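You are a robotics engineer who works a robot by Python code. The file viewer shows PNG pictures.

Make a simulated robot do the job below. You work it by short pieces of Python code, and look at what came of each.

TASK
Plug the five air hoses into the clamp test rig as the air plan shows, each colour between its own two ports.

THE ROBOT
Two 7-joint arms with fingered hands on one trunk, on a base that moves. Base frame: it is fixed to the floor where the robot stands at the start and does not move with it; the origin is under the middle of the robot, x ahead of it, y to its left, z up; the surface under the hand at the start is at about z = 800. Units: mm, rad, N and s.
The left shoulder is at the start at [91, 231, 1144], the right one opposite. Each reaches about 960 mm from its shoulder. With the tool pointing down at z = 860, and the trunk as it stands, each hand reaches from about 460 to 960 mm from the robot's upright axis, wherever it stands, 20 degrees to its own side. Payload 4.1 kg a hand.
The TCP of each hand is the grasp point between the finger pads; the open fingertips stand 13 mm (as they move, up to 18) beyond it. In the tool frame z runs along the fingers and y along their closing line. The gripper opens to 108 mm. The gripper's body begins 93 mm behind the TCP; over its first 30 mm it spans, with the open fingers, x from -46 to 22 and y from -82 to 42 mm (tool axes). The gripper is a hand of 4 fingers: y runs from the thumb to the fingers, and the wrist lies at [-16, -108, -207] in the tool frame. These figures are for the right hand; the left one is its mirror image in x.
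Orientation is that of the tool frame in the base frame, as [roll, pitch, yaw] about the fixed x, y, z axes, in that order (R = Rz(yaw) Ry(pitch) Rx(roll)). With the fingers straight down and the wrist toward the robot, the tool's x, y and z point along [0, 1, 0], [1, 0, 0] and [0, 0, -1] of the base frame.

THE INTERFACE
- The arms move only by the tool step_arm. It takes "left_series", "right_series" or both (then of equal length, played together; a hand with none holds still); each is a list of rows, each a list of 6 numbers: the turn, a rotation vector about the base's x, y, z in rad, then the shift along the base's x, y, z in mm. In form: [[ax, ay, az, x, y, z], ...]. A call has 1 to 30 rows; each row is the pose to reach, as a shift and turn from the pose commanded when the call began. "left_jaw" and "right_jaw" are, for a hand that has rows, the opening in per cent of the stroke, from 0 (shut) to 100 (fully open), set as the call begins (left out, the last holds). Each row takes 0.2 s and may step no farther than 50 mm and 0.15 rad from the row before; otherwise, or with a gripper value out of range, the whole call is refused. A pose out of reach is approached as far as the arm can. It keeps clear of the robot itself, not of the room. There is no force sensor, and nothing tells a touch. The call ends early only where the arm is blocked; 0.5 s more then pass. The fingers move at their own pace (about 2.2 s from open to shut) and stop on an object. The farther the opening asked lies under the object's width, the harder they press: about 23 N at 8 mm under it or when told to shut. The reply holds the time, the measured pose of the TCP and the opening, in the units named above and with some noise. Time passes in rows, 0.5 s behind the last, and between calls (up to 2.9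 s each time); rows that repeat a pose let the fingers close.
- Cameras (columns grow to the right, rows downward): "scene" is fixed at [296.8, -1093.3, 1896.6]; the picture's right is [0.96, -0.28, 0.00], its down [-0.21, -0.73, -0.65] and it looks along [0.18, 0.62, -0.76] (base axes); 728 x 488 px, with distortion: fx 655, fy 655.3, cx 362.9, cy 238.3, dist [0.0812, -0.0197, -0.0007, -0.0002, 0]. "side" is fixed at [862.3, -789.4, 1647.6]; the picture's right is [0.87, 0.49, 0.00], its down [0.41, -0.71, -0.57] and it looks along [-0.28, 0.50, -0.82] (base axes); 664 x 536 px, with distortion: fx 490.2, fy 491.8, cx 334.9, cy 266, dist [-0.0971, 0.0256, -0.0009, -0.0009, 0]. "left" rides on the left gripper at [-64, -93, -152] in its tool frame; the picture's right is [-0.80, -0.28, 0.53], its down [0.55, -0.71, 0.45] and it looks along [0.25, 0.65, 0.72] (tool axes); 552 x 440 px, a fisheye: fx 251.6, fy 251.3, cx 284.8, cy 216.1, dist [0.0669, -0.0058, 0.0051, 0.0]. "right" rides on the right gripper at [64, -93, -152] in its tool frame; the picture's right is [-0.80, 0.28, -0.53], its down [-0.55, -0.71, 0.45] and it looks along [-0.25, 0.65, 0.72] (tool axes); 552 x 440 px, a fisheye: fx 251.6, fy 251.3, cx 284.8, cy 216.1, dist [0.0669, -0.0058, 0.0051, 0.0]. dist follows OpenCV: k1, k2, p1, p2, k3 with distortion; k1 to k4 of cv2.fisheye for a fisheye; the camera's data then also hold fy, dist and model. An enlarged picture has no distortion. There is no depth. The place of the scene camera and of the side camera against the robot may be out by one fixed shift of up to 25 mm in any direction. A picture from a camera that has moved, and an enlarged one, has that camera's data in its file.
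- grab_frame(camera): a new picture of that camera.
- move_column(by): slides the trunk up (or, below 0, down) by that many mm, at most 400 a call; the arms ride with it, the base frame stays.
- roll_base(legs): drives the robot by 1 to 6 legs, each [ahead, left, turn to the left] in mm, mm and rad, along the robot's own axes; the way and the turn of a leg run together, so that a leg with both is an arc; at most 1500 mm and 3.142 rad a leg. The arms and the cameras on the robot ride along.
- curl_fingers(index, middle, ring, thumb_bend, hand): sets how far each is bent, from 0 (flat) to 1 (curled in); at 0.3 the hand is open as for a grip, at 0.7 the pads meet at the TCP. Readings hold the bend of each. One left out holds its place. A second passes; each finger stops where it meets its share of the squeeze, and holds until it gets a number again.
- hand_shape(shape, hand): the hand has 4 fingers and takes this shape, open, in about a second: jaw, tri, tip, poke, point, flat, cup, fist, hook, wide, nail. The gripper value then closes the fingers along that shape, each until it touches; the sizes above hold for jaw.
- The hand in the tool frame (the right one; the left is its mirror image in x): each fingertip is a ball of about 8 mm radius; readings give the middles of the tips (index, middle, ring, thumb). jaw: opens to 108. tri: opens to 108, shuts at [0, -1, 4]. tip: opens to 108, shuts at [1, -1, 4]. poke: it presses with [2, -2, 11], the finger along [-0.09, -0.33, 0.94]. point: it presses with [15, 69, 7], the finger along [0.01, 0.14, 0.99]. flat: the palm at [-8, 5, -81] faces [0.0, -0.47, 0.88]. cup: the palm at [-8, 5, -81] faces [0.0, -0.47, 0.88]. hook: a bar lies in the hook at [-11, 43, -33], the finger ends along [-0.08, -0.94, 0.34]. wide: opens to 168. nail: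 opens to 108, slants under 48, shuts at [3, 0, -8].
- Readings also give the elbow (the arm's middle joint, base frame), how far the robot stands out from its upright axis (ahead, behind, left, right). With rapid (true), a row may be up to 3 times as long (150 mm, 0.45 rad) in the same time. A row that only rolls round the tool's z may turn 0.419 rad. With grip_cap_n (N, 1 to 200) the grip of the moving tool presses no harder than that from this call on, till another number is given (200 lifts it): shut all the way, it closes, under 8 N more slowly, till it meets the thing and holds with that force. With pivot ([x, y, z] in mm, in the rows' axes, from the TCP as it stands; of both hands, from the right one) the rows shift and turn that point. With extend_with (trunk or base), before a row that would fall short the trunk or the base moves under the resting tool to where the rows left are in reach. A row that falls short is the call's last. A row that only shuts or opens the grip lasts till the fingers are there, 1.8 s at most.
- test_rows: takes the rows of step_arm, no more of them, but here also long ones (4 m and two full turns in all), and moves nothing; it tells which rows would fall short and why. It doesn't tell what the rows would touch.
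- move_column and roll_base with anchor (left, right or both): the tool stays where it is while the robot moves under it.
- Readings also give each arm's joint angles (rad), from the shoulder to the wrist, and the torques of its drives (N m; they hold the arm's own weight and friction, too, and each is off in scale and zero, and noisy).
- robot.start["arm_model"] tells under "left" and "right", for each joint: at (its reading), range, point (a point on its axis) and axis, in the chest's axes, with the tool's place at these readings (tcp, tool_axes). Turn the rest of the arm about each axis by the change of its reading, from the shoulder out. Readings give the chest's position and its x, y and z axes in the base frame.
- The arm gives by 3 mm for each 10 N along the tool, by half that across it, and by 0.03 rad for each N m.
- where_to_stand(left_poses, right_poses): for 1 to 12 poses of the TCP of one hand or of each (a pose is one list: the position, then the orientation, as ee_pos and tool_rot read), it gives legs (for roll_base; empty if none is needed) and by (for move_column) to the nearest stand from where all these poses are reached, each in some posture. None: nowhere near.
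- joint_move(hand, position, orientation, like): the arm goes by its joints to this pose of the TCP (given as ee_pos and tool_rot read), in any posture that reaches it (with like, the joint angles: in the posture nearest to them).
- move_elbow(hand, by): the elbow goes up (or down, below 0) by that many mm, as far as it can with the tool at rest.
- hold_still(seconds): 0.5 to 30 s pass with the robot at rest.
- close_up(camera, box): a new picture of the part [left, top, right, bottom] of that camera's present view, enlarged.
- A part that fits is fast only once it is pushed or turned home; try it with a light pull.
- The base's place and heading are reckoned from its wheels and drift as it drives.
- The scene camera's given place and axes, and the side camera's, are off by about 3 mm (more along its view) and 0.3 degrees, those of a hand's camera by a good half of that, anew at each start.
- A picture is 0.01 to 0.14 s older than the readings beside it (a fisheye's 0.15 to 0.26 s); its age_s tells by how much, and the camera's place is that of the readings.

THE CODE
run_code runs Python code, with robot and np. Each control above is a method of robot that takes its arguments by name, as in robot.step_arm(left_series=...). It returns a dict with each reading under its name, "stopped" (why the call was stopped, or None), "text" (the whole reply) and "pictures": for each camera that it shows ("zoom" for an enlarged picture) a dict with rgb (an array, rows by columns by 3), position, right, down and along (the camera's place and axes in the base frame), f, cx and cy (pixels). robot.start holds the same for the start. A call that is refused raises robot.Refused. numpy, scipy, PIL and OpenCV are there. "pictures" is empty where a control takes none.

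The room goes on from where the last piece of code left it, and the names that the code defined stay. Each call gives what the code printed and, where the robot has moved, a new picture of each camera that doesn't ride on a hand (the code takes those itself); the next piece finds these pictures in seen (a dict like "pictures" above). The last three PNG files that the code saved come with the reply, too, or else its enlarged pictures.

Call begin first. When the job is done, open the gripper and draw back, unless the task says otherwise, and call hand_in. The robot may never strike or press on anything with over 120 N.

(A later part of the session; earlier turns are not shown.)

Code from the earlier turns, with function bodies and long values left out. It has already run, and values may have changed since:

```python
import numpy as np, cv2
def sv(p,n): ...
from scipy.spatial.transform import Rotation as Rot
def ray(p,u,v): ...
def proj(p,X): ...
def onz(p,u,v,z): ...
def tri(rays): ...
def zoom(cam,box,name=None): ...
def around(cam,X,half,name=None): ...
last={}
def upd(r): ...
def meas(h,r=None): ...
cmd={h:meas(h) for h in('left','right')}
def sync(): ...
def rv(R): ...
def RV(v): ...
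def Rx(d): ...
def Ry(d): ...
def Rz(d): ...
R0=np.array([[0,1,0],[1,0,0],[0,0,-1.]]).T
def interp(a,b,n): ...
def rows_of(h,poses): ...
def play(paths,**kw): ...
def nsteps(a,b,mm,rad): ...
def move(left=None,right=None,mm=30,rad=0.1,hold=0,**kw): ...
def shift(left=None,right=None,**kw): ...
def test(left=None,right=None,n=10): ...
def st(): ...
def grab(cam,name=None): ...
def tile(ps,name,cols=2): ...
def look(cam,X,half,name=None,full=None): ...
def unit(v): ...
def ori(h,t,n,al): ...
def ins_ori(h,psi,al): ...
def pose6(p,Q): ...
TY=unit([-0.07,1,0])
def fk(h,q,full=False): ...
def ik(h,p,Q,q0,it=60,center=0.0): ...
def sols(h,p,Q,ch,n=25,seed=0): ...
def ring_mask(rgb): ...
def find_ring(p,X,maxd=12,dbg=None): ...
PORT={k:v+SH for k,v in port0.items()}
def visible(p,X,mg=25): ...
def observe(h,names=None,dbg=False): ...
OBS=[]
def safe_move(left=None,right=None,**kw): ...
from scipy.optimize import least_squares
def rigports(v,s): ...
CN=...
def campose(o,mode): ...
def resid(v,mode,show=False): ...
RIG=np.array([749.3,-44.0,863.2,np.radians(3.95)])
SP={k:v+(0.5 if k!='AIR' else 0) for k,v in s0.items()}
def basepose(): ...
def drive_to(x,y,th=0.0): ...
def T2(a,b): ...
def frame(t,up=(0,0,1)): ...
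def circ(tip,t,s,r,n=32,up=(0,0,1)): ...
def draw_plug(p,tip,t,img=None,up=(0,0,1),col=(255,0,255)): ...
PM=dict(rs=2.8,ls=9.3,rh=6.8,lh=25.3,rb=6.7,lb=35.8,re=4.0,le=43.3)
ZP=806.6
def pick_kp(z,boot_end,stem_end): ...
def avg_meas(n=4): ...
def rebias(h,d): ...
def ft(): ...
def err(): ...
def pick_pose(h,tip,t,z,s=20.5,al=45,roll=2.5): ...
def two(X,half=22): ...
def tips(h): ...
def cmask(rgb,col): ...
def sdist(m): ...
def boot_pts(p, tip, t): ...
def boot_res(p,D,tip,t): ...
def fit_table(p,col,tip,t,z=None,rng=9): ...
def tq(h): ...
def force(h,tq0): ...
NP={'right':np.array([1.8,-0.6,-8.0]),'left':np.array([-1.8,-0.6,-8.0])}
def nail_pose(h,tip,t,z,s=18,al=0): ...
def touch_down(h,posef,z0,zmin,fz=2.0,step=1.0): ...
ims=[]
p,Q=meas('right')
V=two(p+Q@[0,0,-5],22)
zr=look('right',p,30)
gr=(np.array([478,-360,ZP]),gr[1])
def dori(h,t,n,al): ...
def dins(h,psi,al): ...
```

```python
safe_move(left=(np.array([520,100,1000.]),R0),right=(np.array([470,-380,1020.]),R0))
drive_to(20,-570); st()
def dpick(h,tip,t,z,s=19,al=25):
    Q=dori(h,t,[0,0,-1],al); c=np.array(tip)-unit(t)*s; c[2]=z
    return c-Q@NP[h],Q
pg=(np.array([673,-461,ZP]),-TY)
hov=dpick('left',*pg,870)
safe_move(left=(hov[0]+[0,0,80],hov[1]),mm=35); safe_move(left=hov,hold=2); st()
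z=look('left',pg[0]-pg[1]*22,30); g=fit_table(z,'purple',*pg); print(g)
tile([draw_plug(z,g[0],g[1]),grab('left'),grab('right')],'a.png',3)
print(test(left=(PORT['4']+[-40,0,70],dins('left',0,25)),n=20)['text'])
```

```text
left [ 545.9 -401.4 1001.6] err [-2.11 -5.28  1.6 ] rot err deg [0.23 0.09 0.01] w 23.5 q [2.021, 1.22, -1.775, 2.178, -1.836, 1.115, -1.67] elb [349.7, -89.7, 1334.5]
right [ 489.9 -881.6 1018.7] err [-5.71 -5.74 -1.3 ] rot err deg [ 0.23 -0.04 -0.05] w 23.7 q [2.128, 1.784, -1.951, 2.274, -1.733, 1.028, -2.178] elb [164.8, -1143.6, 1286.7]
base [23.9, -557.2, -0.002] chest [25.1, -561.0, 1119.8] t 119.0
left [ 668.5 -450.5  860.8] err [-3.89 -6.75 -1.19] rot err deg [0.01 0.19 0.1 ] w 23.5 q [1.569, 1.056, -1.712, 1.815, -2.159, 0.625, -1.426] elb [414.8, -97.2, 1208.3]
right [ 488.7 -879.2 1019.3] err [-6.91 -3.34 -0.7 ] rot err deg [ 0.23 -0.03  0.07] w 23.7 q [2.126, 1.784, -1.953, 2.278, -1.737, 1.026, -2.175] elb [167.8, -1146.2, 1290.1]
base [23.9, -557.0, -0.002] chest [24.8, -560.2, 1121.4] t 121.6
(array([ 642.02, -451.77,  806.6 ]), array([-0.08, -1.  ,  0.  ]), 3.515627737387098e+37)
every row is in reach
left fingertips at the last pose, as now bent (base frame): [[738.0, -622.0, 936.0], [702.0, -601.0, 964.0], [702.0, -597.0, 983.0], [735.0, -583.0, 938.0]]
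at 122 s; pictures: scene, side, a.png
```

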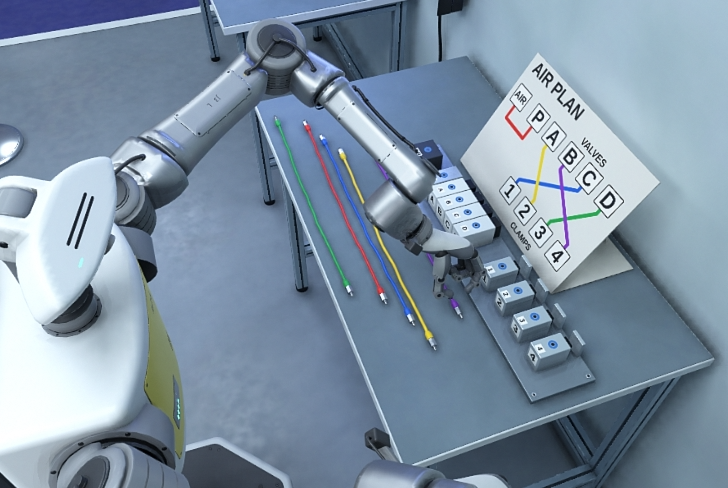

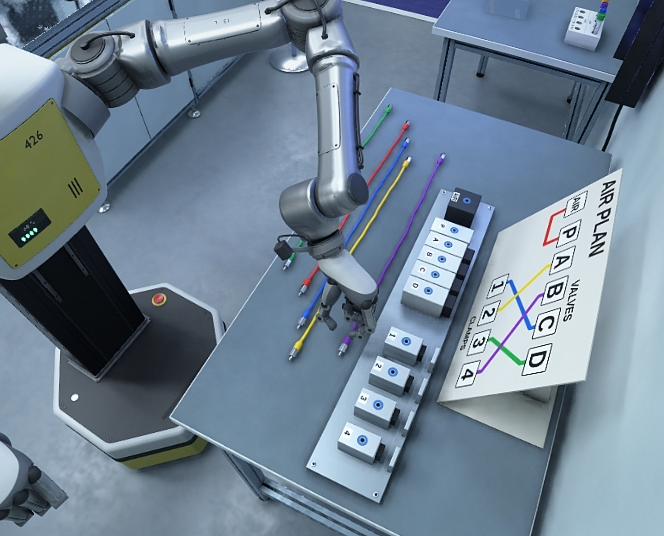

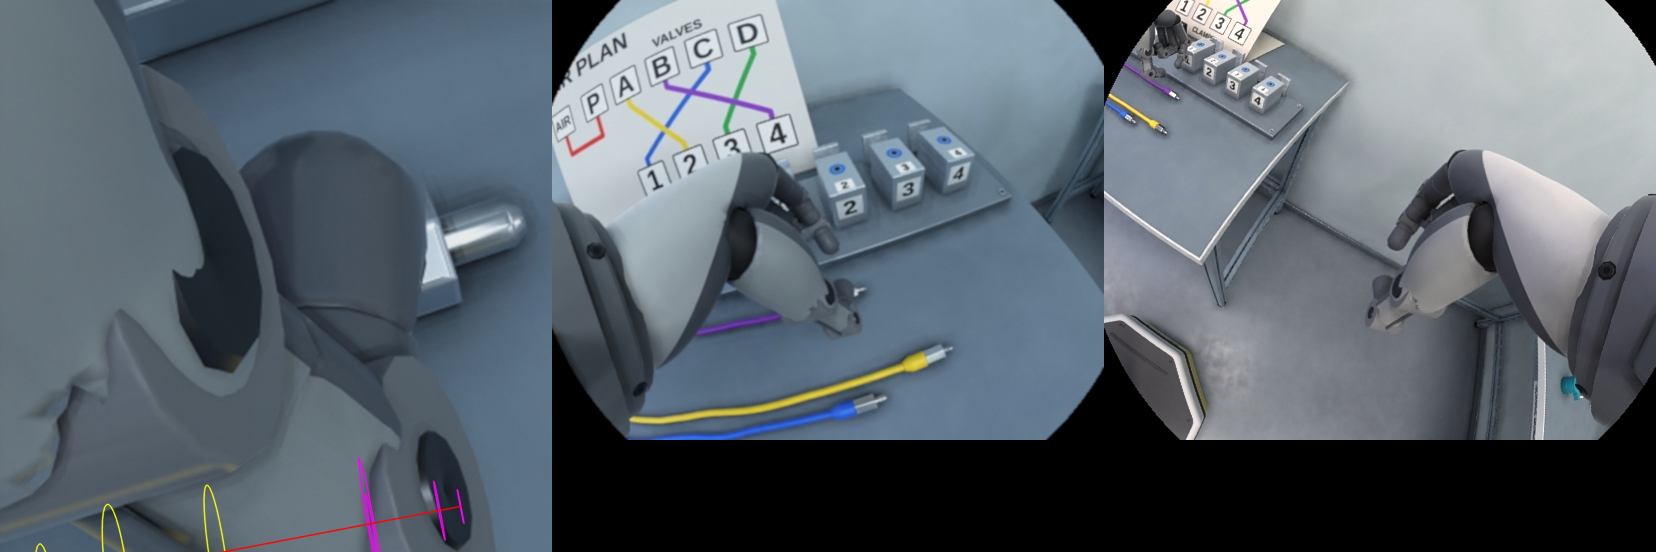

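```python
ERR={'left':[],'right':[]}
_play=play
def play(paths,**kw):
    r=_play(paths,**kw)
    for h in paths: ERR[h].append(meas(h)[0]-cmd[h][0])
    return r
def trim(h,n=6):
    e=np.mean(ERR[h][-n:],0); rebias(h,e); ERR[h][:]=[x-e for x in ERR[h]]; return e
def resync():
    for h in cmd: cmd[h]=(meas(h)[0],cmd[h][1]); ERR[h][:]=[np.zeros(3)]
_drive=drive_to
def drive_to(x,y,th=0.0): _drive(x,y,th); resync()
resync()
def locate(obs,yaw=True):
    global RIG
    def res(v):
        P=rigports([v[0],v[1],RIG[2],v[2]/300],SP); out=[]
        for o in obs:
            for k,xy in o['obs']:
                d=unit(np.r_[xy,1]); X=o['R'].T@(P[k]-o['pos']); out+=list(X-d*(X@d))
        return np.r_[out,(v[2]-RIG[3]*300)*0.15]
    f=least_squares(res,[RIG[0],RIG[1],RIG[3]*300]); old=dict(PORT)
    RIG=np.array([f.x[0],f.x[1],RIG[2],f.x[2]/300]); PORT.update(rigports(RIG,SP))
    print('rig',RIG[:3],np.degrees(RIG[3]).round(2),'rms',np.sqrt(np.mean(f.fun**2)*3).round(2),'shift at D',PORT['D']-old['D'],[[k for k,_ in o['obs']] for o in obs])
o1,_=observe('left',['2','3','4'])
safe_move(left=(hov[0]+[-10,55,-15],hov[1]),hold=2)
o2,_=observe('left',['1','2','3','4']); locate([o1,o2])
z=look('left',pg[0]-pg[1]*22,30); g=fit_table(z,'purple',*pg); print(g)
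sv({'rgb':draw_plug(z,g[0],g[1])},'a.png'); print(ERR)
```

```text
rig [751.18 -43.32 863.2 ] 3.28 rms 0.53 shift at D [-1.03  0.5   0.  ] [['2', '3', '4'], ['1', '2', '3', '4']]
(array([ 669.66, -466.43,  806.6 ]), array([ 0.06, -1.  ,  0.  ]), 0.18379471619191606)
{'left': [array([0., 0., 0.]), array([1.81, 0.95, 2.61])], 'right': [array([0., 0., 0.])]}
at 123 s; pictures: scene, side, a.png
```

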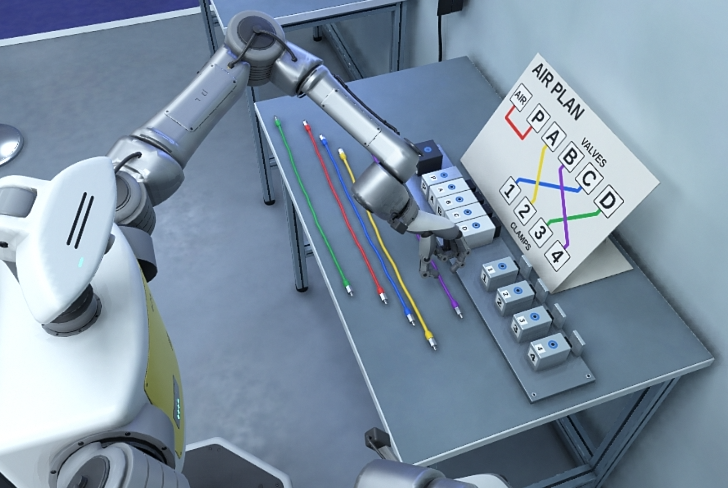

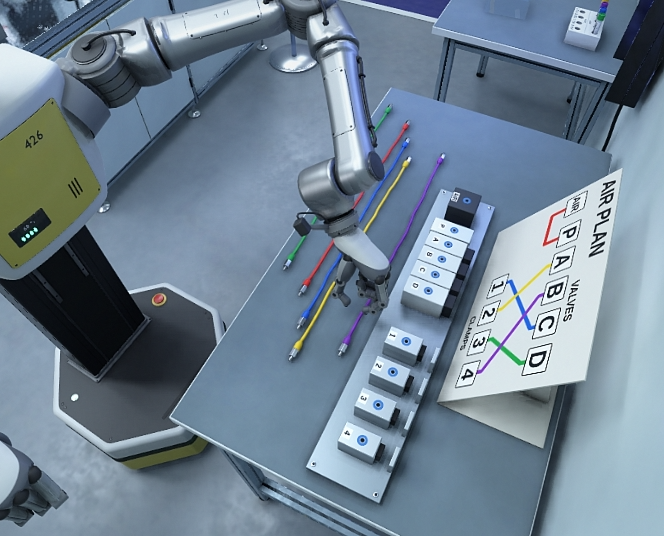

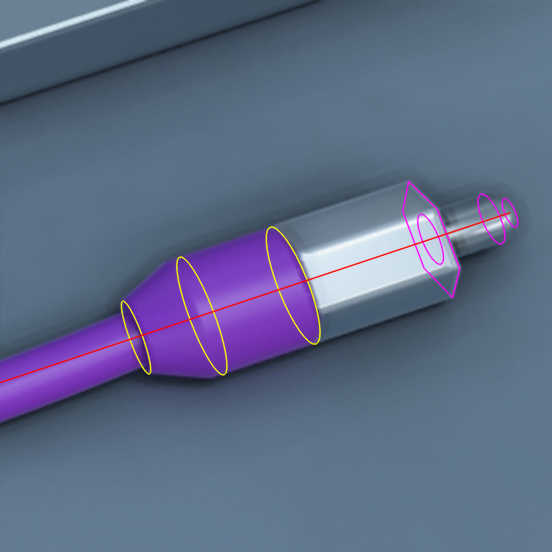

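```python
PM.update(ls=10.0,lh=26.0,lb=36.5,le=44.0)
pg=(g[0]+g[1]*0.7,g[1])
pf=lambda z:dpick('left',*pg,z,s=21.5)
move(left=pf(850)); move(left=pf(830),mm=10); move(left=pf(820),mm=10); print(trim('left',4))
move(left=pf(818),hold=1); ft()
zc=touch_down('left',pf,815,805,fz=2.5); ft()
z0=look('left',meas('left')[0],30); v1=two(pg[0]+[0,20,5])
tile([draw_plug(z0,*pg)]+v1,'a.png',3)
```

```text
[1.53 1.62 1.16]
L [-1.8, 18.7, -8.2] [0.2, -20.3, -9.2] 23.5 R [1.9, 20.1, -7.7] [0.3, -20.2, -8.7] 23.7
814.0 [ 2.42 -2.08 -2.27] [-1.79  0.58  1.81]
813.0 [ 0.32 -0.35 -0.41] [-1.39 -0.62  1.21]
812.0 [ 0.24 -0.08 -0.15] [-0.69  0.18  0.61]
811.0 [ 0.63 -0.53 -0.13] [-0.39  1.28 -0.19]
810.0 [ 0.91 -0.38  1.38] [-0.39  1.28  0.71]
809.0 [ 1.06 -0.95  0.08] [-0.49  1.18  1.51]
808.0 [-0.13 -1.08  2.27] [-0.79 -0.42  1.31]
807.0 [-0.39 -0.97  2.3 ] [-0.99 -0.62  2.11]
806.0 [-0.24 -0.96  3.15] [-1.19 -0.72  2.81]
L [-2.0, 18.4, -7.7] [0.0, -19.2, -9.2] 22.8 R [1.9, 20.1, -7.7] [0.3, -20.2, -8.7] 23.7
at 130 s; pictures: scene, side
```

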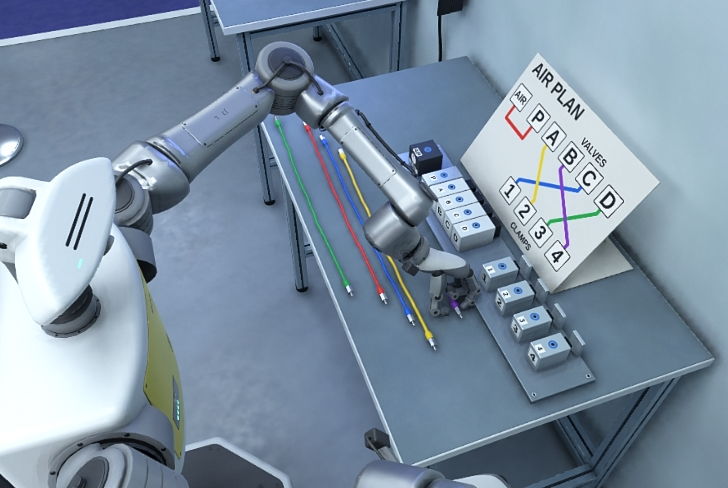

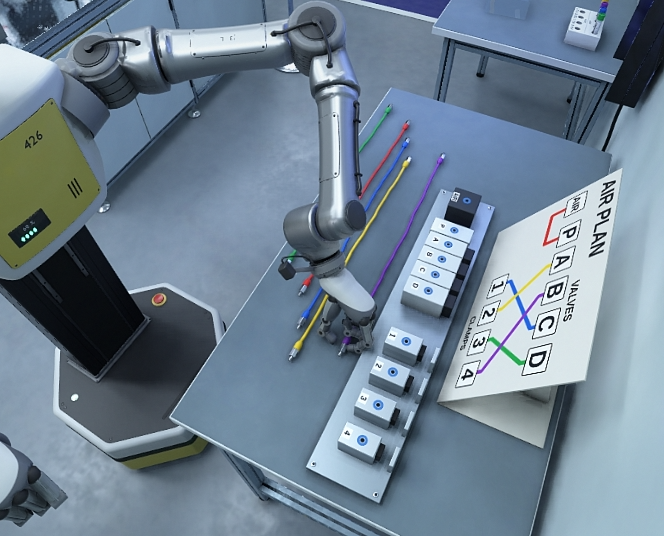

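```python
def sq(p,n=500):
    a=np.asarray(p['rgb'] if isinstance(p,dict) else p).astype(np.uint8); H,W=a.shape[:2]; m=min(H,W)
    return cv2.resize(a[(H-m)//2:(H-m)//2+m,(W-m)//2:(W-m)//2+m],(n,n),interpolation=cv2.INTER_AREA)
tile([sq(draw_plug(z0,*pg))]+[sq(v) for v in v1],'a.png',3)
```

```text
at 130 s; pictures: a.png
```

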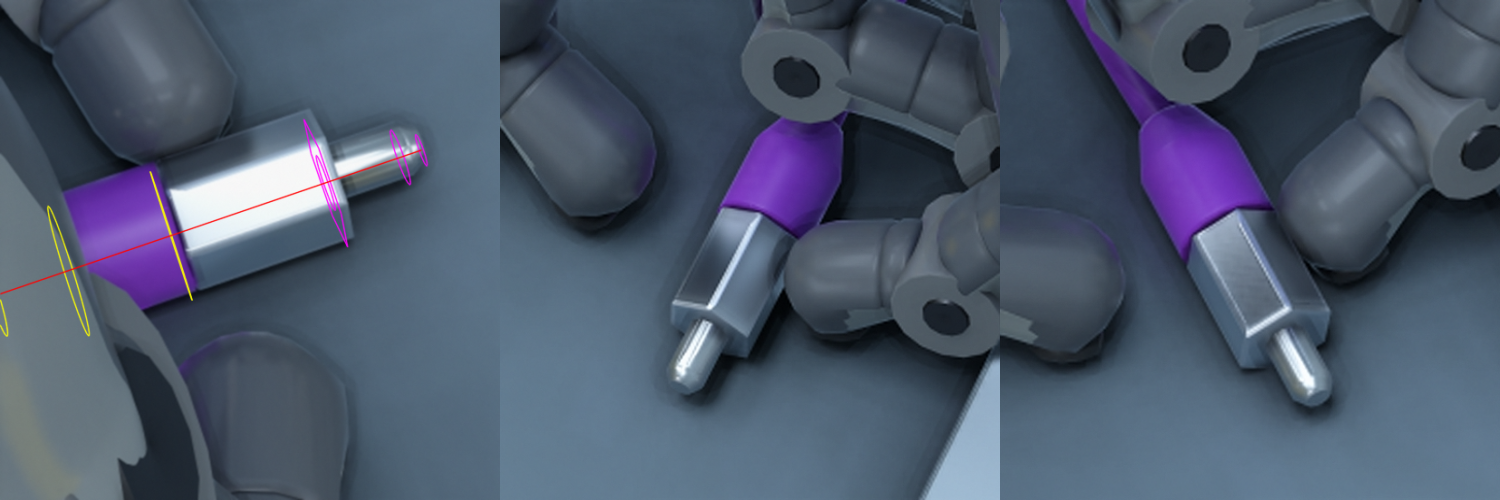

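```python
for n,u,v in(('thumb',(597-500,160),(1065-1000,275)),('index',(840-500,275),(1335-1000,207)),('tip',(686-500,382),(1314-1000,394))):
    def uns(p,uv,n=500):
        H,W=p['rgb'].shape[:2]; m=min(H,W); return (uv[0]+.5)*m/n-.5+(W-m)//2,(uv[1]+.5)*m/n-.5+(H-m)//2
    print(n,*tri([ray(v1[0],*uns(v1[0],u)),ray(v1[1],*uns(v1[1],v))]))
shift(left=[0,0,5]); shift(left=[3.3,-1.5,0]); shift(left=[0,0,-4],mm=2,hold=1); err(); ft()
shift(left=[0,0,0],left_jaw=0,grip_cap_n=5,hold=4); ft(); err()
z0=look('left',meas('left')[0],30); v1=two(pg[0]+[0,20,5])
shift(left=[0,0,4],grip_cap_n=9,hold=2); ft()
shift(left=[0,0,24],mm=8); ft()
z1=look('left',meas('left')[0],30); v2=two(pg[0]+[0,20,33])
tile([sq(x) for x in [z0]+v1+[z1]+v2],'a.png',3)
```

```text
thumb [ 657.55 -436.59  823.69] [0.3019327583229879, 0.3019327583230141]
index [ 693.76 -434.6   821.39] [0.015049515266240342, 0.01504951526649177]
tip [ 682.59 -456.75  817.13] [0.20715717799221264, 0.2071571779921651]
l [0.61 1.18 6.11] tq [17.4   5.51  7.03 -0.38  0.71  0.13 -0.02] r [ 1.2 -0.9  0.1] tq [10.96 -7.65  8.27 -1.51  0.26 -0.49 -0.19]
L [-1.4, 17.7, -8.1] [-0.1, -20.5, -8.7] 23.2 R [1.9, 20.1, -7.7] [0.3, -20.2, -8.7] 23.7
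L [-2.7, 9.5, -8.1] [-0.3, -12.0, -9.1] 7.9 R [1.9, 20.1, -7.7] [0.3, -20.2, -8.7] 23.7
l [-0.09 -0.52  1.01] tq [21.95  7.32  9.71 -0.79  0.28 -0.21  0.03] r [ 1.8 -1.  -0.2] tq [11.2  -7.63  8.63 -1.11  0.33 -0.32 -0.17]
L [-2.7, 9.5, -8.1] [-1.6, -12.5, -9.6] 7.8 R [1.9, 20.1, -7.7] [0.3, -20.2, -8.7] 23.7
L [-3.0, 9.1, -7.6] [-1.6, -12.5, -9.6] 7.5 R [1.9, 20.1, -7.7] [0.3, -20.2, -8.7] 23.7
at 136 s; pictures: scene, side, a.png
```

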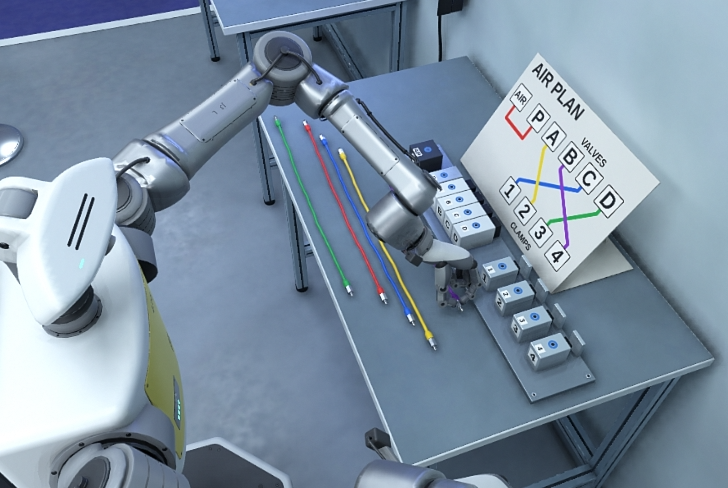

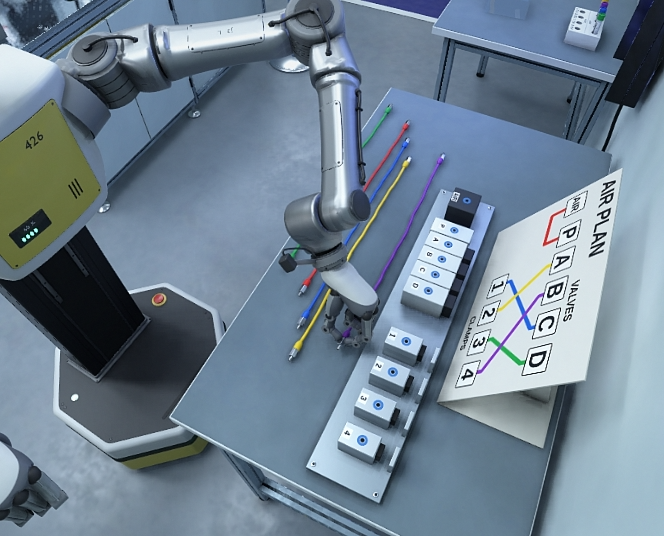

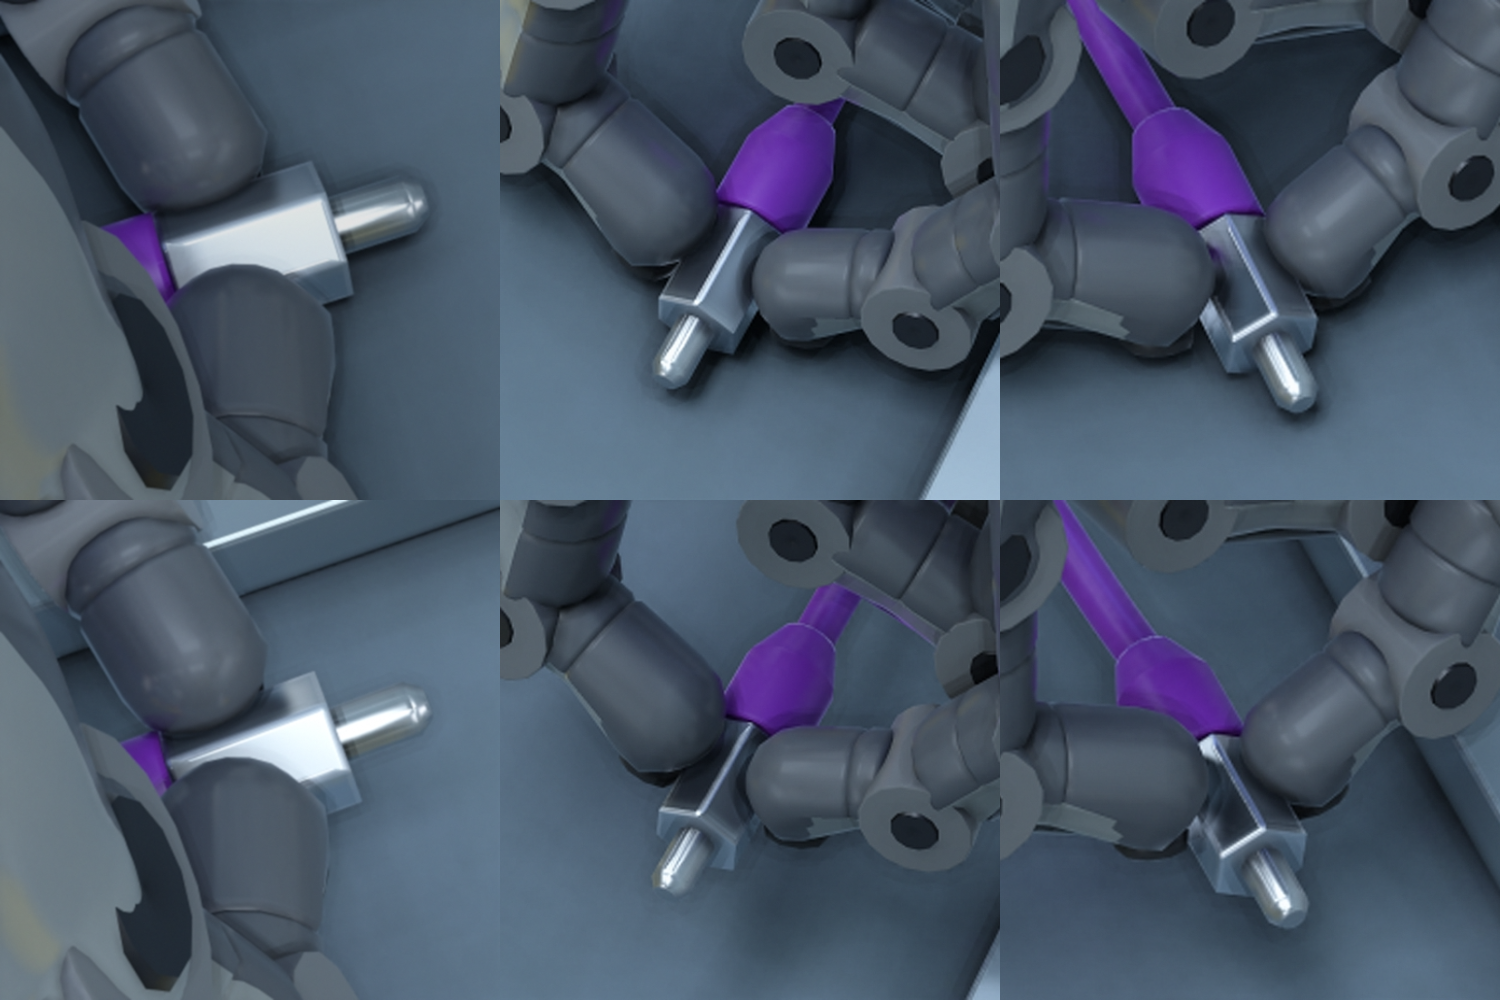

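```python
safe_move(left=(cmd['left'][0]+[0,-20,90],cmd['left'][1]),mm=15); ft()
a=look('left',meas('left')[0],30)
Qi=dins('left',0,20)
safe_move(left=(PORT['4']+[-30,0,85],Qi),mm=15,rad=0.08,hold=2); ft(); st()
b=look('left',meas('left')[0],30)
tile([sq(a),sq(b),sq(grab('left'))],'a.png',3)
```

```text
L [-3.0, 9.1, -7.6] [-1.6, -12.5, -9.6] 7.2 R [1.9, 20.1, -7.7] [0.3, -20.2, -8.7] 23.7
NOT MOVED left hand would fall short: row 20 (row 20: joint 5, 7 at its end (1 is at the shoulder); short by 4.0 mm and 0.052 rad; another posture of the arm reaches the last pose; with extend_with the robot looks for a place from which the rows are in reach)
left fingertips at the last pose, as now bent (base frame): [[744.0, -606.0, 949.0], [699.0, -596.0, 978.0], [698.0, -594.0, 997.0], [742.0, -585.0, 950.0]]
L [-3.0, 9.1, -7.6] [-1.6, -12.5, -9.6] 7.2 R [1.9, 20.1, -7.7] [0.3, -20.2, -8.7] 23.7
left [ 672.2 -468.   918.5] err [-0.29  0.88  1.51] rot err deg [0.06 0.29 0.17] w 7.2 q [1.681, 1.066, -1.714, 1.806, -1.981, 0.654, -1.536] elb [410.4, -107.1, 1238.5]
right [ 490.7 -880.2 1019.1] err [ 2.  -1.  -0.2] rot err deg [ 0.23 -0.03  0.07] w 23.7 q [2.129, 1.784, -1.95, 2.274, -1.731, 1.03, -2.178] elb [165.4, -1142.4, 1285.8]
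base [23.9, -557.0, -0.002] chest [24.5, -560.8, 1118.7] t 138.1
at 138 s; pictures: scene, side, a.png
```

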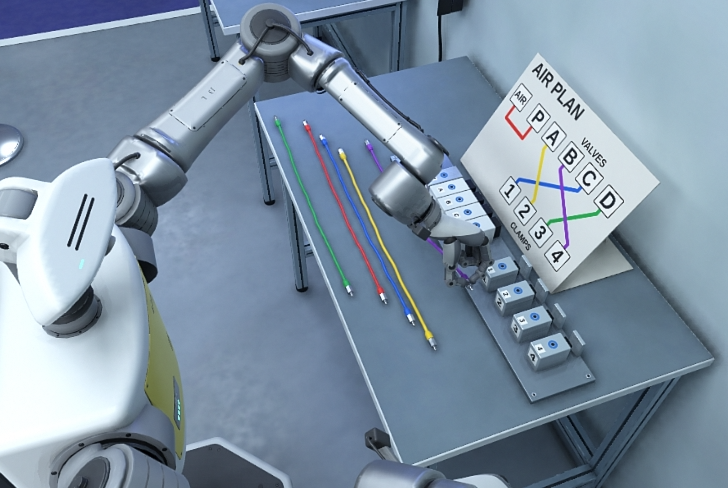

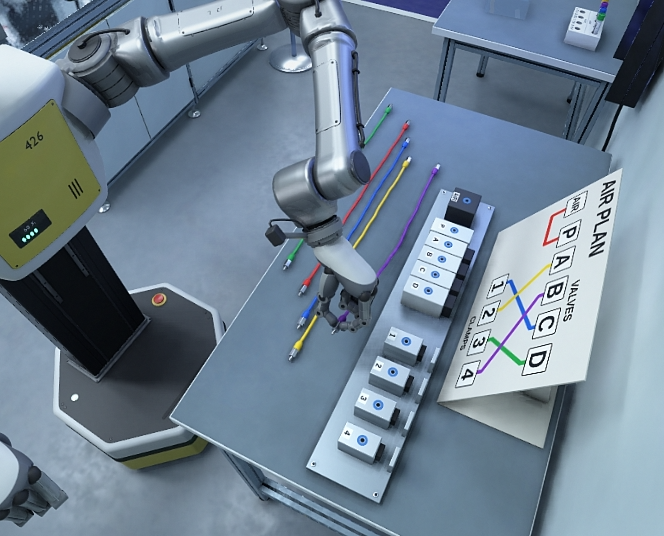

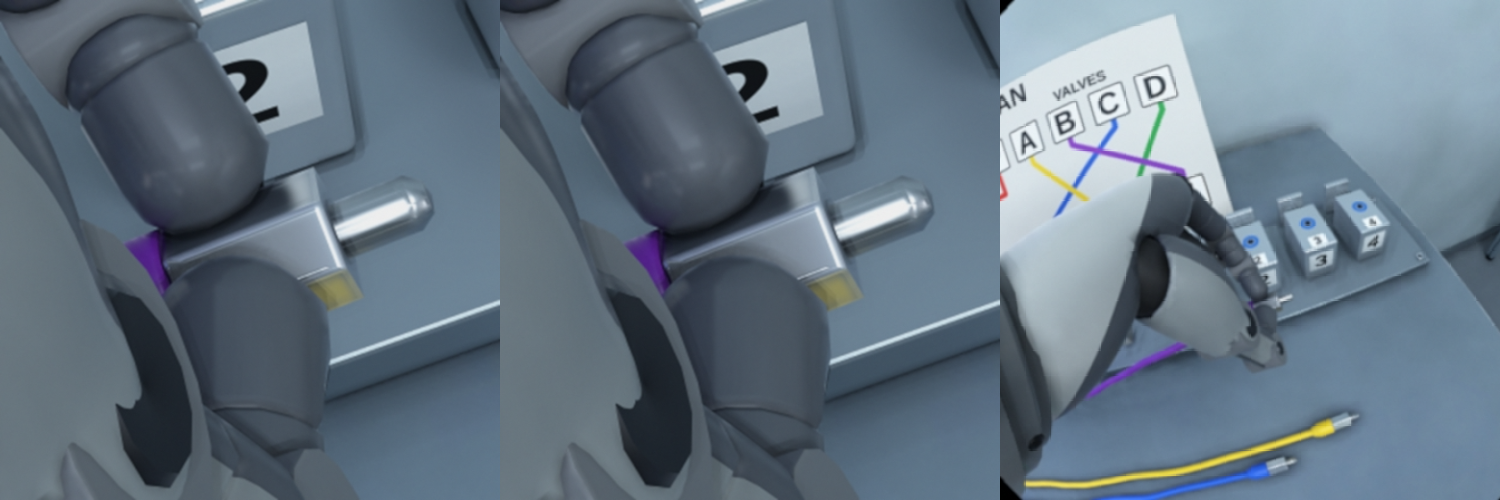

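```python
def fkw(h,q):
    P,R,pts,axs=fk(h,q,True); A=np.array(last['chest axes']).T; c=np.array(last['chest position'])
    return c+A@P,Rot.from_matrix(A@R).as_matrix(),c+pts@A.T
def ikw(h,p,Q,q0,center=0.0):
    A=np.array(last['chest axes']).T; c=np.array(last['chest position'])
    return ik(h,A.T@(p-c),A.T@Q,q0,center=center)
def jpath(h,T,like,n=30,show=True):
    q0=np.array(last[h+'_joint angles']); q1,e,m=ikw(h,*T,like)
    if show: print('q0',q0,'q1',q1,round(e,2),round(m,2))
    p0,Q0,_=fkw(h,q0); dp=cmd[h][0]-p0; dR=rv(cmd[h][1]@Q0.T); out=[]
    for i in range(1,n+1):
        f=i/n; p,Q,pts=fkw(h,q0+(q1-q0)*f); out.append((p+dp*(1-f),RV(dR*(1-f))@Q))
        if show and i%(n//6)==0: print(i,p.round(0),'x',Q[:,0],'z',Q[:,2],'cam',(p+Q@CN[h][0]).round(0),'wrist',pts[5].round(0),'elb',pts[3].round(0))
    out[-1]=T
    return out
T=(PORT['4']+[-30,0,85],Qi)
for like in([1.5,0.7,-1.75,1.5,-0.4,-0.5,0.8],[1.65,0.75,-1.9,1.5,-0.7,-0.5,1.2]):
    P=jpath('left',T,like); print(robot.test_rows(left_series=rows_of('left',P))['text'][:300])
```

```text
q0 [ 1.68  1.07 -1.71  1.81 -1.98  0.65 -1.54] q1 [ 1.56  0.72 -1.86  1.79 -0.25 -0.75  0.78] 0.0 0.7
5 [ 629. -557.  942.] x [-0.46  0.53 -0.71] z [-0.1  -0.82 -0.56] cam [ 591. -483. 1112.] wrist [ 547. -397. 1092.] elb [ 425. -120. 1229.]
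10 [ 623. -617.  983.] x [-0.83  0.03 -0.55] z [ 0.03 -0.99 -0.1 ] cam [ 619. -477. 1111.] wrist [ 542. -422. 1085.] elb [ 438. -136. 1217.]
15 [ 647. -645. 1016.] x [-0.92 -0.39 -0.04] z [ 0.37 -0.9   0.21] cam [ 638. -466. 1077.] wrist [ 542. -445. 1077.] elb [ 450. -152. 1205.]
20 [ 689. -645. 1023.] x [-0.63 -0.55  0.55] z [ 0.75 -0.61  0.25] cam [ 634. -464. 1024.] wrist [ 545. -466. 1067.] elb [ 460. -168. 1191.]
25 [ 728. -626.  998.] x [-0.11 -0.39  0.92] z [ 0.97 -0.25  0.01] cam [ 609. -481.  974.] wrist [ 551. -485. 1053.] elb [ 469. -185. 1178.]
30 [ 753. -597.  948.] x [0.34 0.02 0.94] z [ 0.94  0.07 -0.34] cam [ 582. -516.  940.] wrist [ 557. -502. 1034.] elb [ 477. -202. 1163.]
left hand would fall short: row 23, 24, 25, 26, 27, 28, 29, 30 (row 23: joint 5, 7 at its end (1 is at the shoulder); short by 2.0 mm and 0.908 rad; another posture of the arm reaches the last pose; with extend_with the robot looks for a place from which the rows are in reach)
left fingertips at the
q0 [ 1.68  1.07 -1.71  1.81 -1.98  0.65 -1.54] q1 [ 1.73  0.68 -2.09  1.77 -0.33 -0.76  1.07] 0.0 0.47
5 [ 633. -553.  939.] x [-0.48  0.53 -0.7 ] z [-0.08 -0.82 -0.57] cam [ 594. -482. 1110.] wrist [ 547. -397. 1092.] elb [ 426. -125. 1237.]
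10 [ 628. -610.  973.] x [-0.85  0.02 -0.53] z [ 0.07 -0.99 -0.14] cam [ 623. -476. 1106.] wrist [ 543. -422. 1084.] elb [ 439. -145. 1234.]
15 [ 651. -638.  998.] x [-0.91 -0.42 -0.01] z [ 0.42 -0.9   0.14] cam [ 639. -463. 1069.] wrist [ 543. -446. 1075.] elb [ 451. -166. 1230.]
20 [ 688. -641. 1001.] x [-0.58 -0.59  0.56] z [ 0.77 -0.61  0.16] cam [ 631. -461. 1016.] wrist [ 545. -467. 1064.] elb [ 462. -188. 1226.]
25 [ 725. -625.  982.] x [-0.06 -0.42  0.91] z [ 0.97 -0.25 -0.05] cam [ 605. -479.  969.] wrist [ 550. -486. 1051.] elb [ 471. -210. 1223.]
30 [ 753. -597.  948.] x [0.34 0.02 0.94] z [ 0.94  0.07 -0.34] cam [ 582. -516.  940.] wrist [ 557. -502. 1034.] elb [ 478. -233. 1219.]
left hand would fall short: row 23, 24, 25, 26, 27, 28, 29, 30 (row 23: joint 5, 7 at its end (1 is at the shoulder); short by 2.0 mm and 0.733 rad; another posture of the arm reaches the last pose; with extend_with the robot looks for a place from which the rows are in reach)
left fingertips at the
at 138 s; pictures: scene, side
```

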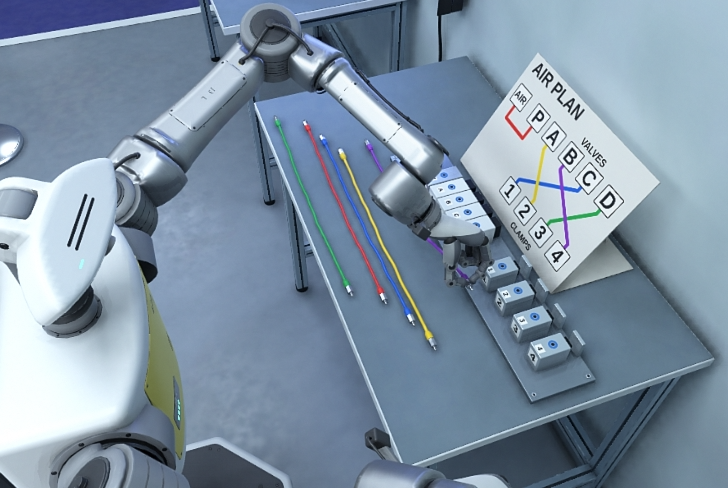

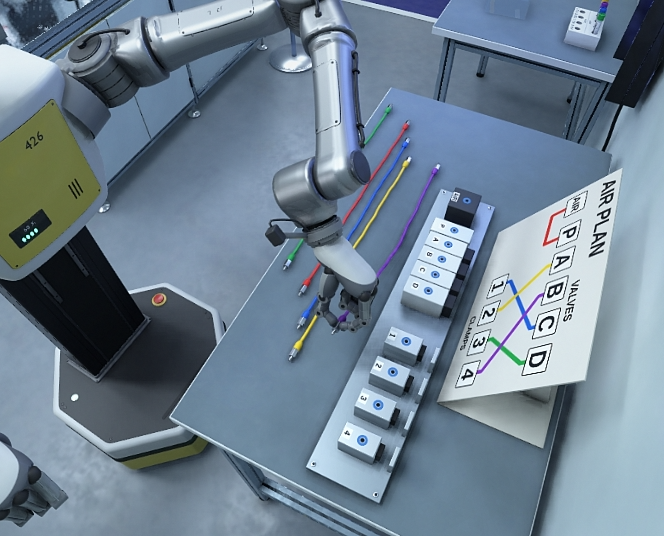

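```python
def track(h,poses,q0=None):
    q=np.array(last[h+'_joint angles'] if q0 is None else q0); out=[]
    for p,Q in poses:
        q,e,m=ikw(h,p,Q,q); out.append((q,e,m))
    return out
for psi in(-15,0,15,30):
    T=(PORT['4']+[-30,0,85],dins('left',psi,20)); T2=(PORT['4']+[0,0,10],T[1])
    P=interp(cmd['left'],T,20)+interp(T,T2,5)
    o=track('left',P); print(psi,o[-1][0],o[-1][1:],robot.test_rows(left_series=rows_of('left',P))['text'][:130])
```

```text
-15 [ 2.05  0.08 -2.43  1.56 -2.86  0.94 -1.73] (np.float64(12.988415805117807), np.float64(0.0)) every row is in reach
left fingertips at the last pose, as now bent (base frame): [[777.0, -608.0, 874.0], [730.0, -610.0, 903.0],
0 [ 1.31  0.64 -1.35  1.63 -2.86  0.65 -3.  ] (np.float64(93.72852754828531), np.float64(0.0)) left hand would fall short: row 20, 21, 22, 23, 24, 25 (row 20: joint 5, 7 at its end (1 is at the shoulder); short by 4.0 mm and 
15 [ 1.35  0.71 -1.43  1.56 -2.86  0.25 -3.  ] (np.float64(82.95105056369361), np.float64(0.0)) left hand would fall short: row 21, 22, 23, 24, 25 (row 21: joint 5, 7 at its end (1 is at the shoulder); short by 17.0 mm and 0.0
30 [ 1.41  0.72 -1.54  1.4  -2.86 -0.17 -3.  ] (np.float64(77.21670473479543), np.float64(0.0)) left hand would fall short: row 20, 21, 22, 23, 24, 25 (row 20: joint 5, 7 at its end (1 is at the shoulder); short by 4.0 mm and
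at 138 s; pictures: scene, side
```

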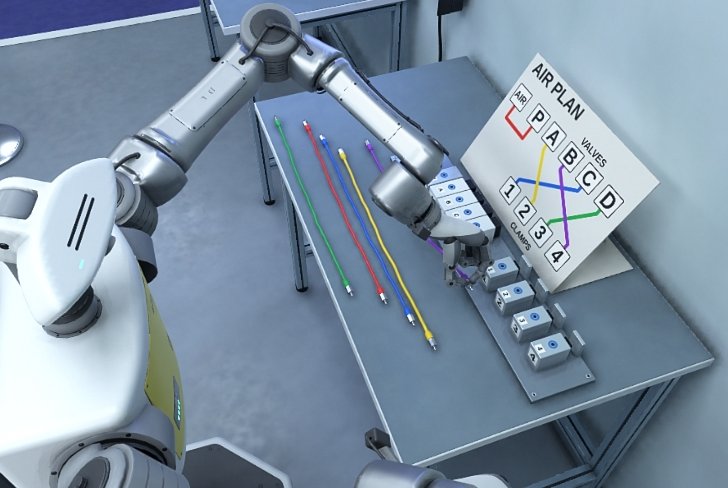

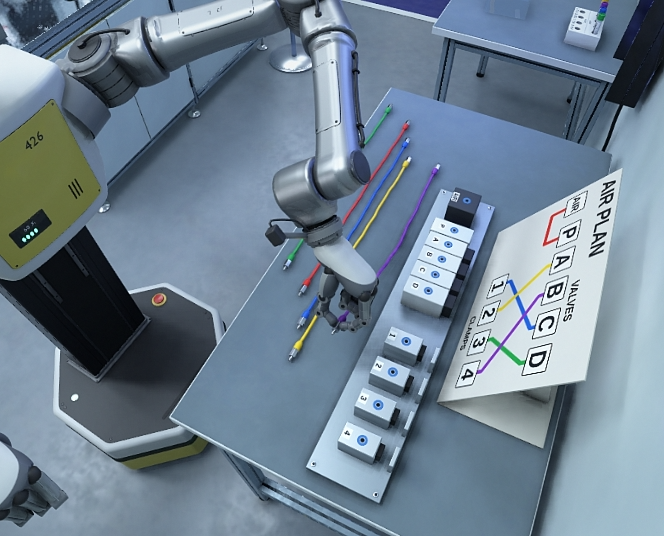

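```python
pg=(np.array([669,-500,ZP]),unit([0.06,-1,0]))
safe_move(left=dpick('left',*pg,860,al=18),mm=12); move(left=dpick('left',*pg,816,al=18),mm=8,hold=1)
shift(left=[0,0,0],left_jaw=21,hold=4); ft()
shift(left=[0,0,30],mm=10); safe_move(left=(np.array([560,-460,1010.]),dori('left',-TY,[0,0,-1],20)))
T=cmd['left']; q,e,m=ikw('left',*T,[1.5,1.1,-1.8,2.1,0.7,-0.7,1.9]); print(q,e,m)
_=jpath('left',T,q)
```

```text
L [-2.3, 18.4, -7.4] [0.3, -19.7, -8.6] 24.1 R [1.9, 20.1, -7.7] [0.3, -20.2, -8.7] 23.7
[ 1.77  1.26 -1.72  2.5   0.88 -1.03  2.09] 1.0438676075267128e-06 0.010031992111295907
q0 [ 1.9   1.23 -1.66  2.16 -1.89  0.93 -1.43] q1 [ 1.77  1.26 -1.72  2.5   0.88 -1.03  2.09] 0.0 0.01
5 [ 470. -556. 1058.] x [-0.7   0.42 -0.58] z [-0.16 -0.88 -0.44] cam [ 475. -467. 1225.] wrist [ 417. -388. 1213.] elb [ 356.  -75. 1304.]
10 [ 458. -602. 1135.] x [-0.97 -0.2   0.09] z [ 0.21 -0.97  0.08] cam [ 495. -432. 1210.] wrist [ 407. -394. 1228.] elb [ 357.  -72. 1298.]
15 [ 502. -600. 1173.] x [-0.34 -0.35  0.87] z [ 0.73 -0.68  0.01] cam [ 468. -414. 1162.] wrist [ 409. -395. 1239.] elb [ 357.  -69. 1292.]
20 [ 550. -569. 1152.] x [0.56 0.1  0.82] z [ 0.79 -0.35 -0.5 ] cam [ 416. -435. 1150.] wrist [ 422. -394. 1239.] elb [ 357.  -66. 1286.]
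25 [ 573. -523. 1090.] x [0.69 0.72 0.1 ] z [ 0.39 -0.25 -0.88] cam [ 412. -471. 1176.] wrist [ 436. -389. 1226.] elb [ 357.  -63. 1281.]
30 [ 560. -460. 1010.] x [-0.07  0.94 -0.34] z [ 0.02 -0.34 -0.94] cam [ 468. -475. 1175.] wrist [ 446. -382. 1199.] elb [ 357.  -60. 1275.]
at 147 s; pictures: scene, side
```

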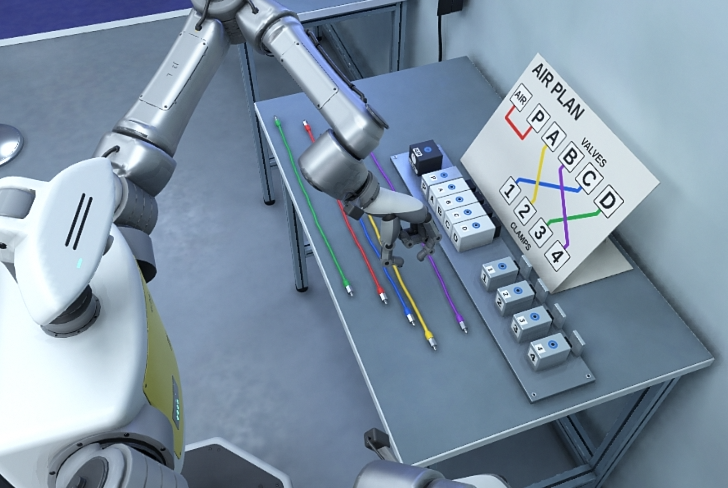

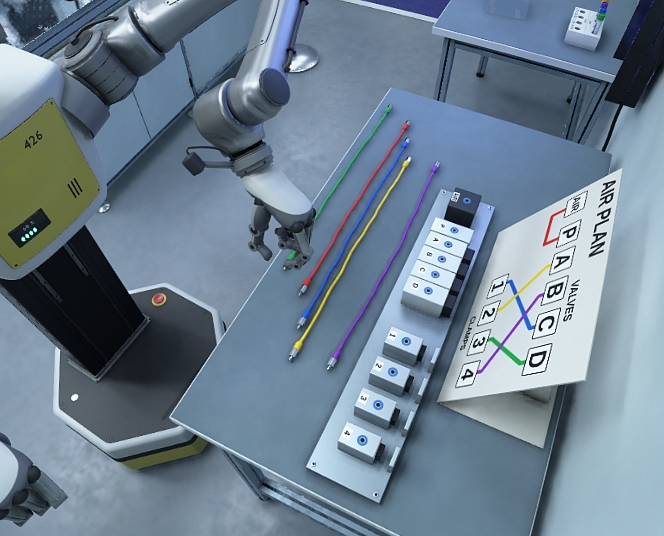

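```python
def resid2(v):
    P=rigports(v,SP); out=[]
    for i,o in enumerate(OBS):
        c=v[4:10] if o['h']=='left' else v[10:16]; n=v[16+6*i:22+6*i]
        pos=o['pos']+o['R']@c[:3]+n[:3]; R=o['R']@RV((c[3:]+n[3:])/300)
        for k,xy in o['obs']:
            d=unit(np.r_[xy,1]); X=R.T@(P[k]-pos); out+=list((X-d*(X@d))/0.15)
        out+=list(n/0.6)
    return np.r_[out,v[4:16]/np.array([1.8,1.8,2.5,1,1,1]*2)]
f=least_squares(resid2,np.r_[749.3,-44,863.2,0.069,np.zeros(12+6*len(OBS))]); print(f.x[:3],np.degrees(f.x[3]),f.x[4:10],f.x[10:16],np.sqrt(np.mean(f.fun**2)))
CC={'left':f.x[4:10].copy(),'right':f.x[10:16].copy()}
def fixcam(p,cam):
    if cam in CC:
        R=np.stack([p['right'],p['down'],p['along']],1); c=CC[cam]; p=dict(p)
        p['position']=p['position']+R@c[:3]; R=R@RV(c[3:]/300); p['right'],p['down'],p['along']=R.T
    return p
def zoom(cam,box,name=None):
    p=robot.close_up(camera=cam,box=[int(round(b)) for b in box])['pictures']['zoom']
    if name: sv(p,name)
    return fixcam(p,cam)
def grab(cam,name=None):
    p=robot.grab_frame(camera=cam)['pictures'][cam]
    if name: sv(p,name)
    return fixcam(p,cam)
def flip(h,T,like):
    q,e,m=ikw(h,*T,like); print('to',q,round(e,2),round(m,2))
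    upd(robot.joint_move(hand=h,position=[float(x) for x in T[0]],orientation=pose6(*T)[3:],like=q.tolist())); cmd[h]=T; ERR[h][:]=[meas(h)[0]-T[0]]
safe_move(left=(np.array([640,-470,990.]),cmd['left'][1]))
flip('left',cmd['left'],[1.6,1.1,-1.7,2.2,0.8,-0.9,2.0]); st()
hov=dpick('left',*pg,858,al=20)
safe_move(left=(hov[0]+[-10,55,0],hov[1]),hold=2); st()
o2,_=observe('left',['1','2','3','4']); locate([o2])
z=look('left',pg[0]-pg[1]*22,30); g=fit_table(z,'purple',*pg); print(g)
tile([sq(draw_plug(z,g[0],g[1])),sq(grab('left'))],'a.png')
P=interp(cmd['left'],(PORT['4']+[-30,0,85],dins('left',0,15)),20); print(track('left',P)[-1],robot.test_rows(left_series=rows_of('left',P))['text'][:130])
```

```text
[748.41 -44.52 863.49] 3.886331338993765 [ 0.83 -1.52  3.53  1.26 -0.37 -0.69] [-0.87  1.24  0.37  0.74  0.12  0.32] 0.4423361098853598
to [ 1.69  1.14 -1.69  2.25  0.89 -0.95  1.97] 0.0 0.26
left [ 640.  -470.   990.1] err [0.  0.  0.1] rot err deg [-0.19  0.23  0.16] w 24.1 q [1.691, 1.152, -1.67, 2.26, 0.911, -0.962, 1.962] elb [389.3, -78.9, 1248.8]
right [ 490.6 -880.2 1019.2] err [ 1.9 -1.  -0.1] rot err deg [ 0.23 -0.04 -0.05] w 23.7 q [2.131, 1.784, -1.95, 2.272, -1.728, 1.031, -2.182] elb [164.8, -1143.3, 1283.3]
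base [23.9, -557.0, -0.002] chest [24.2, -561.0, 1119.0] t 151.4
left [ 657.8 -427.4  850.1] err [-0.72 -0.36  0.23] rot err deg [0.06 0.04 0.18] w 24.1 q [1.374, 1.122, -1.733, 2.129, 0.527, -0.826, 2.009] elb [391.8, -63.2, 1155.3]
right [ 490.6 -880.1 1019.1] err [ 1.9 -0.9 -0.2] rot err deg [ 0.23 -0.03  0.07] w 23.7 q [2.133, 1.784, -1.957, 2.274, -1.733, 1.028, -2.178] elb [166.9, -1145.6, 1285.4]
base [23.9, -557.0, -0.002] chest [24.6, -559.9, 1118.9] t 153.1
rig [752.31 -45.21 863.2 ] 3.48 rms 0.19 shift at D [ 2.01 -1.84  0.  ] [['1', '2', '3', '4']]
(array([ 668.14, -503.88,  806.6 ]), array([ 0.02, -1.  ,  0.  ]), 0.16504456198399312)
(array([ 1.74,  0.64, -2.14,  1.75, -0.4 , -0.84,  1.11]), np.float64(2.5449091299525835e-05), np.float64(0.4250547712445516)) every row is in reach
left fingertips at the last pose, as now bent (base frame): [[749.0, -618.0, 948.0], [709.0, -598.0, 970.0],
at 153 s; pictures: scene, side, a.png
```

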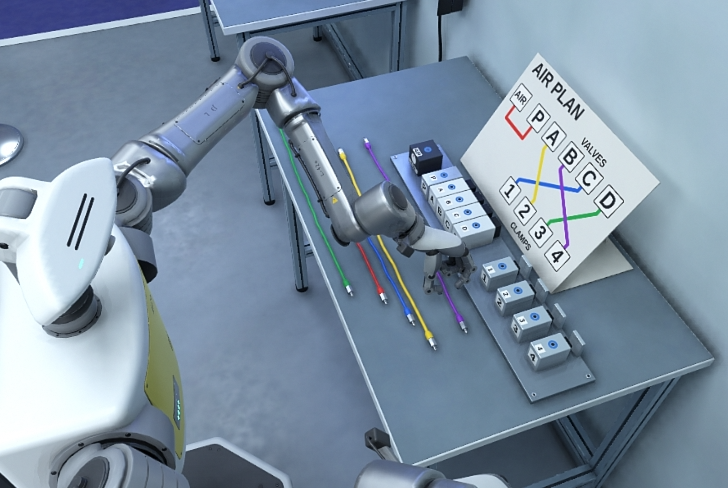

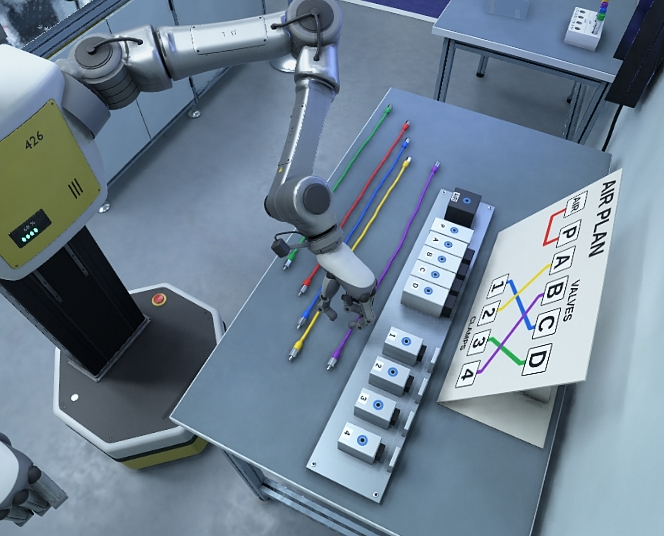

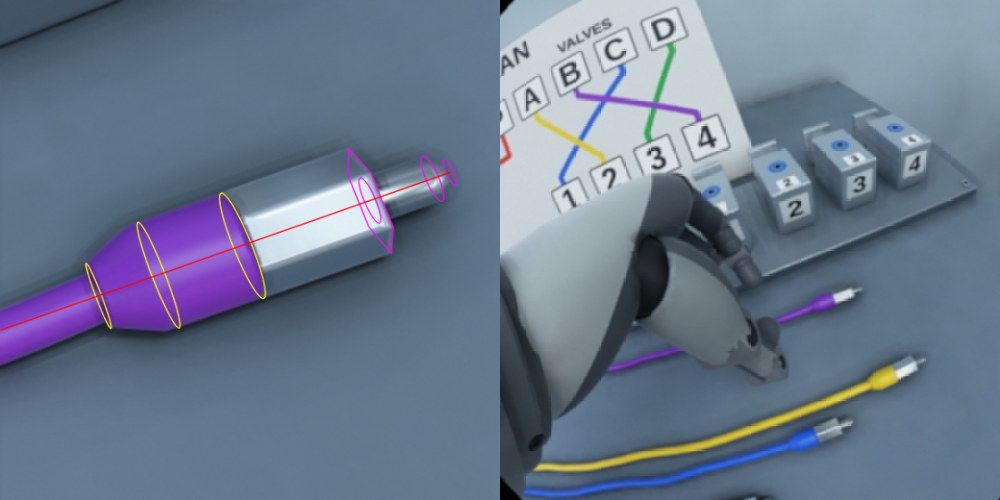

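```python
pg=g[:2]
pf=lambda z:dpick('left',*pg,z,s=20.5,al=20)
move(left=pf(850)); move(left=pf(830),mm=10); move(left=pf(820),mm=10); print(trim('left',5))
zc=touch_down('left',pf,814,806,fz=2.0); ft()
z0=look('left',meas('left')[0],30); v1=two(pg[0]+[0,20,5])
tile([sq(draw_plug(z0,*pg))]+[sq(v) for v in v1],'a.png',3)
```

```text
[-0.29 -0.    0.15]
813.0 [-0.41  0.54  0.33] [ 1.22  0.31 -0.07]
812.0 [-0.44  0.32  1.19] [ 0.52  1.21 -0.67]
811.0 [-1.78  1.53  2.61] [ 1.32  0.61 -0.87]
L [-2.3, 18.4, -7.4] [0.3, -19.7, -8.6] 24.1 R [1.9, 20.1, -7.7] [0.3, -20.2, -8.7] 23.7
at 158 s; pictures: scene, side, a.png
```

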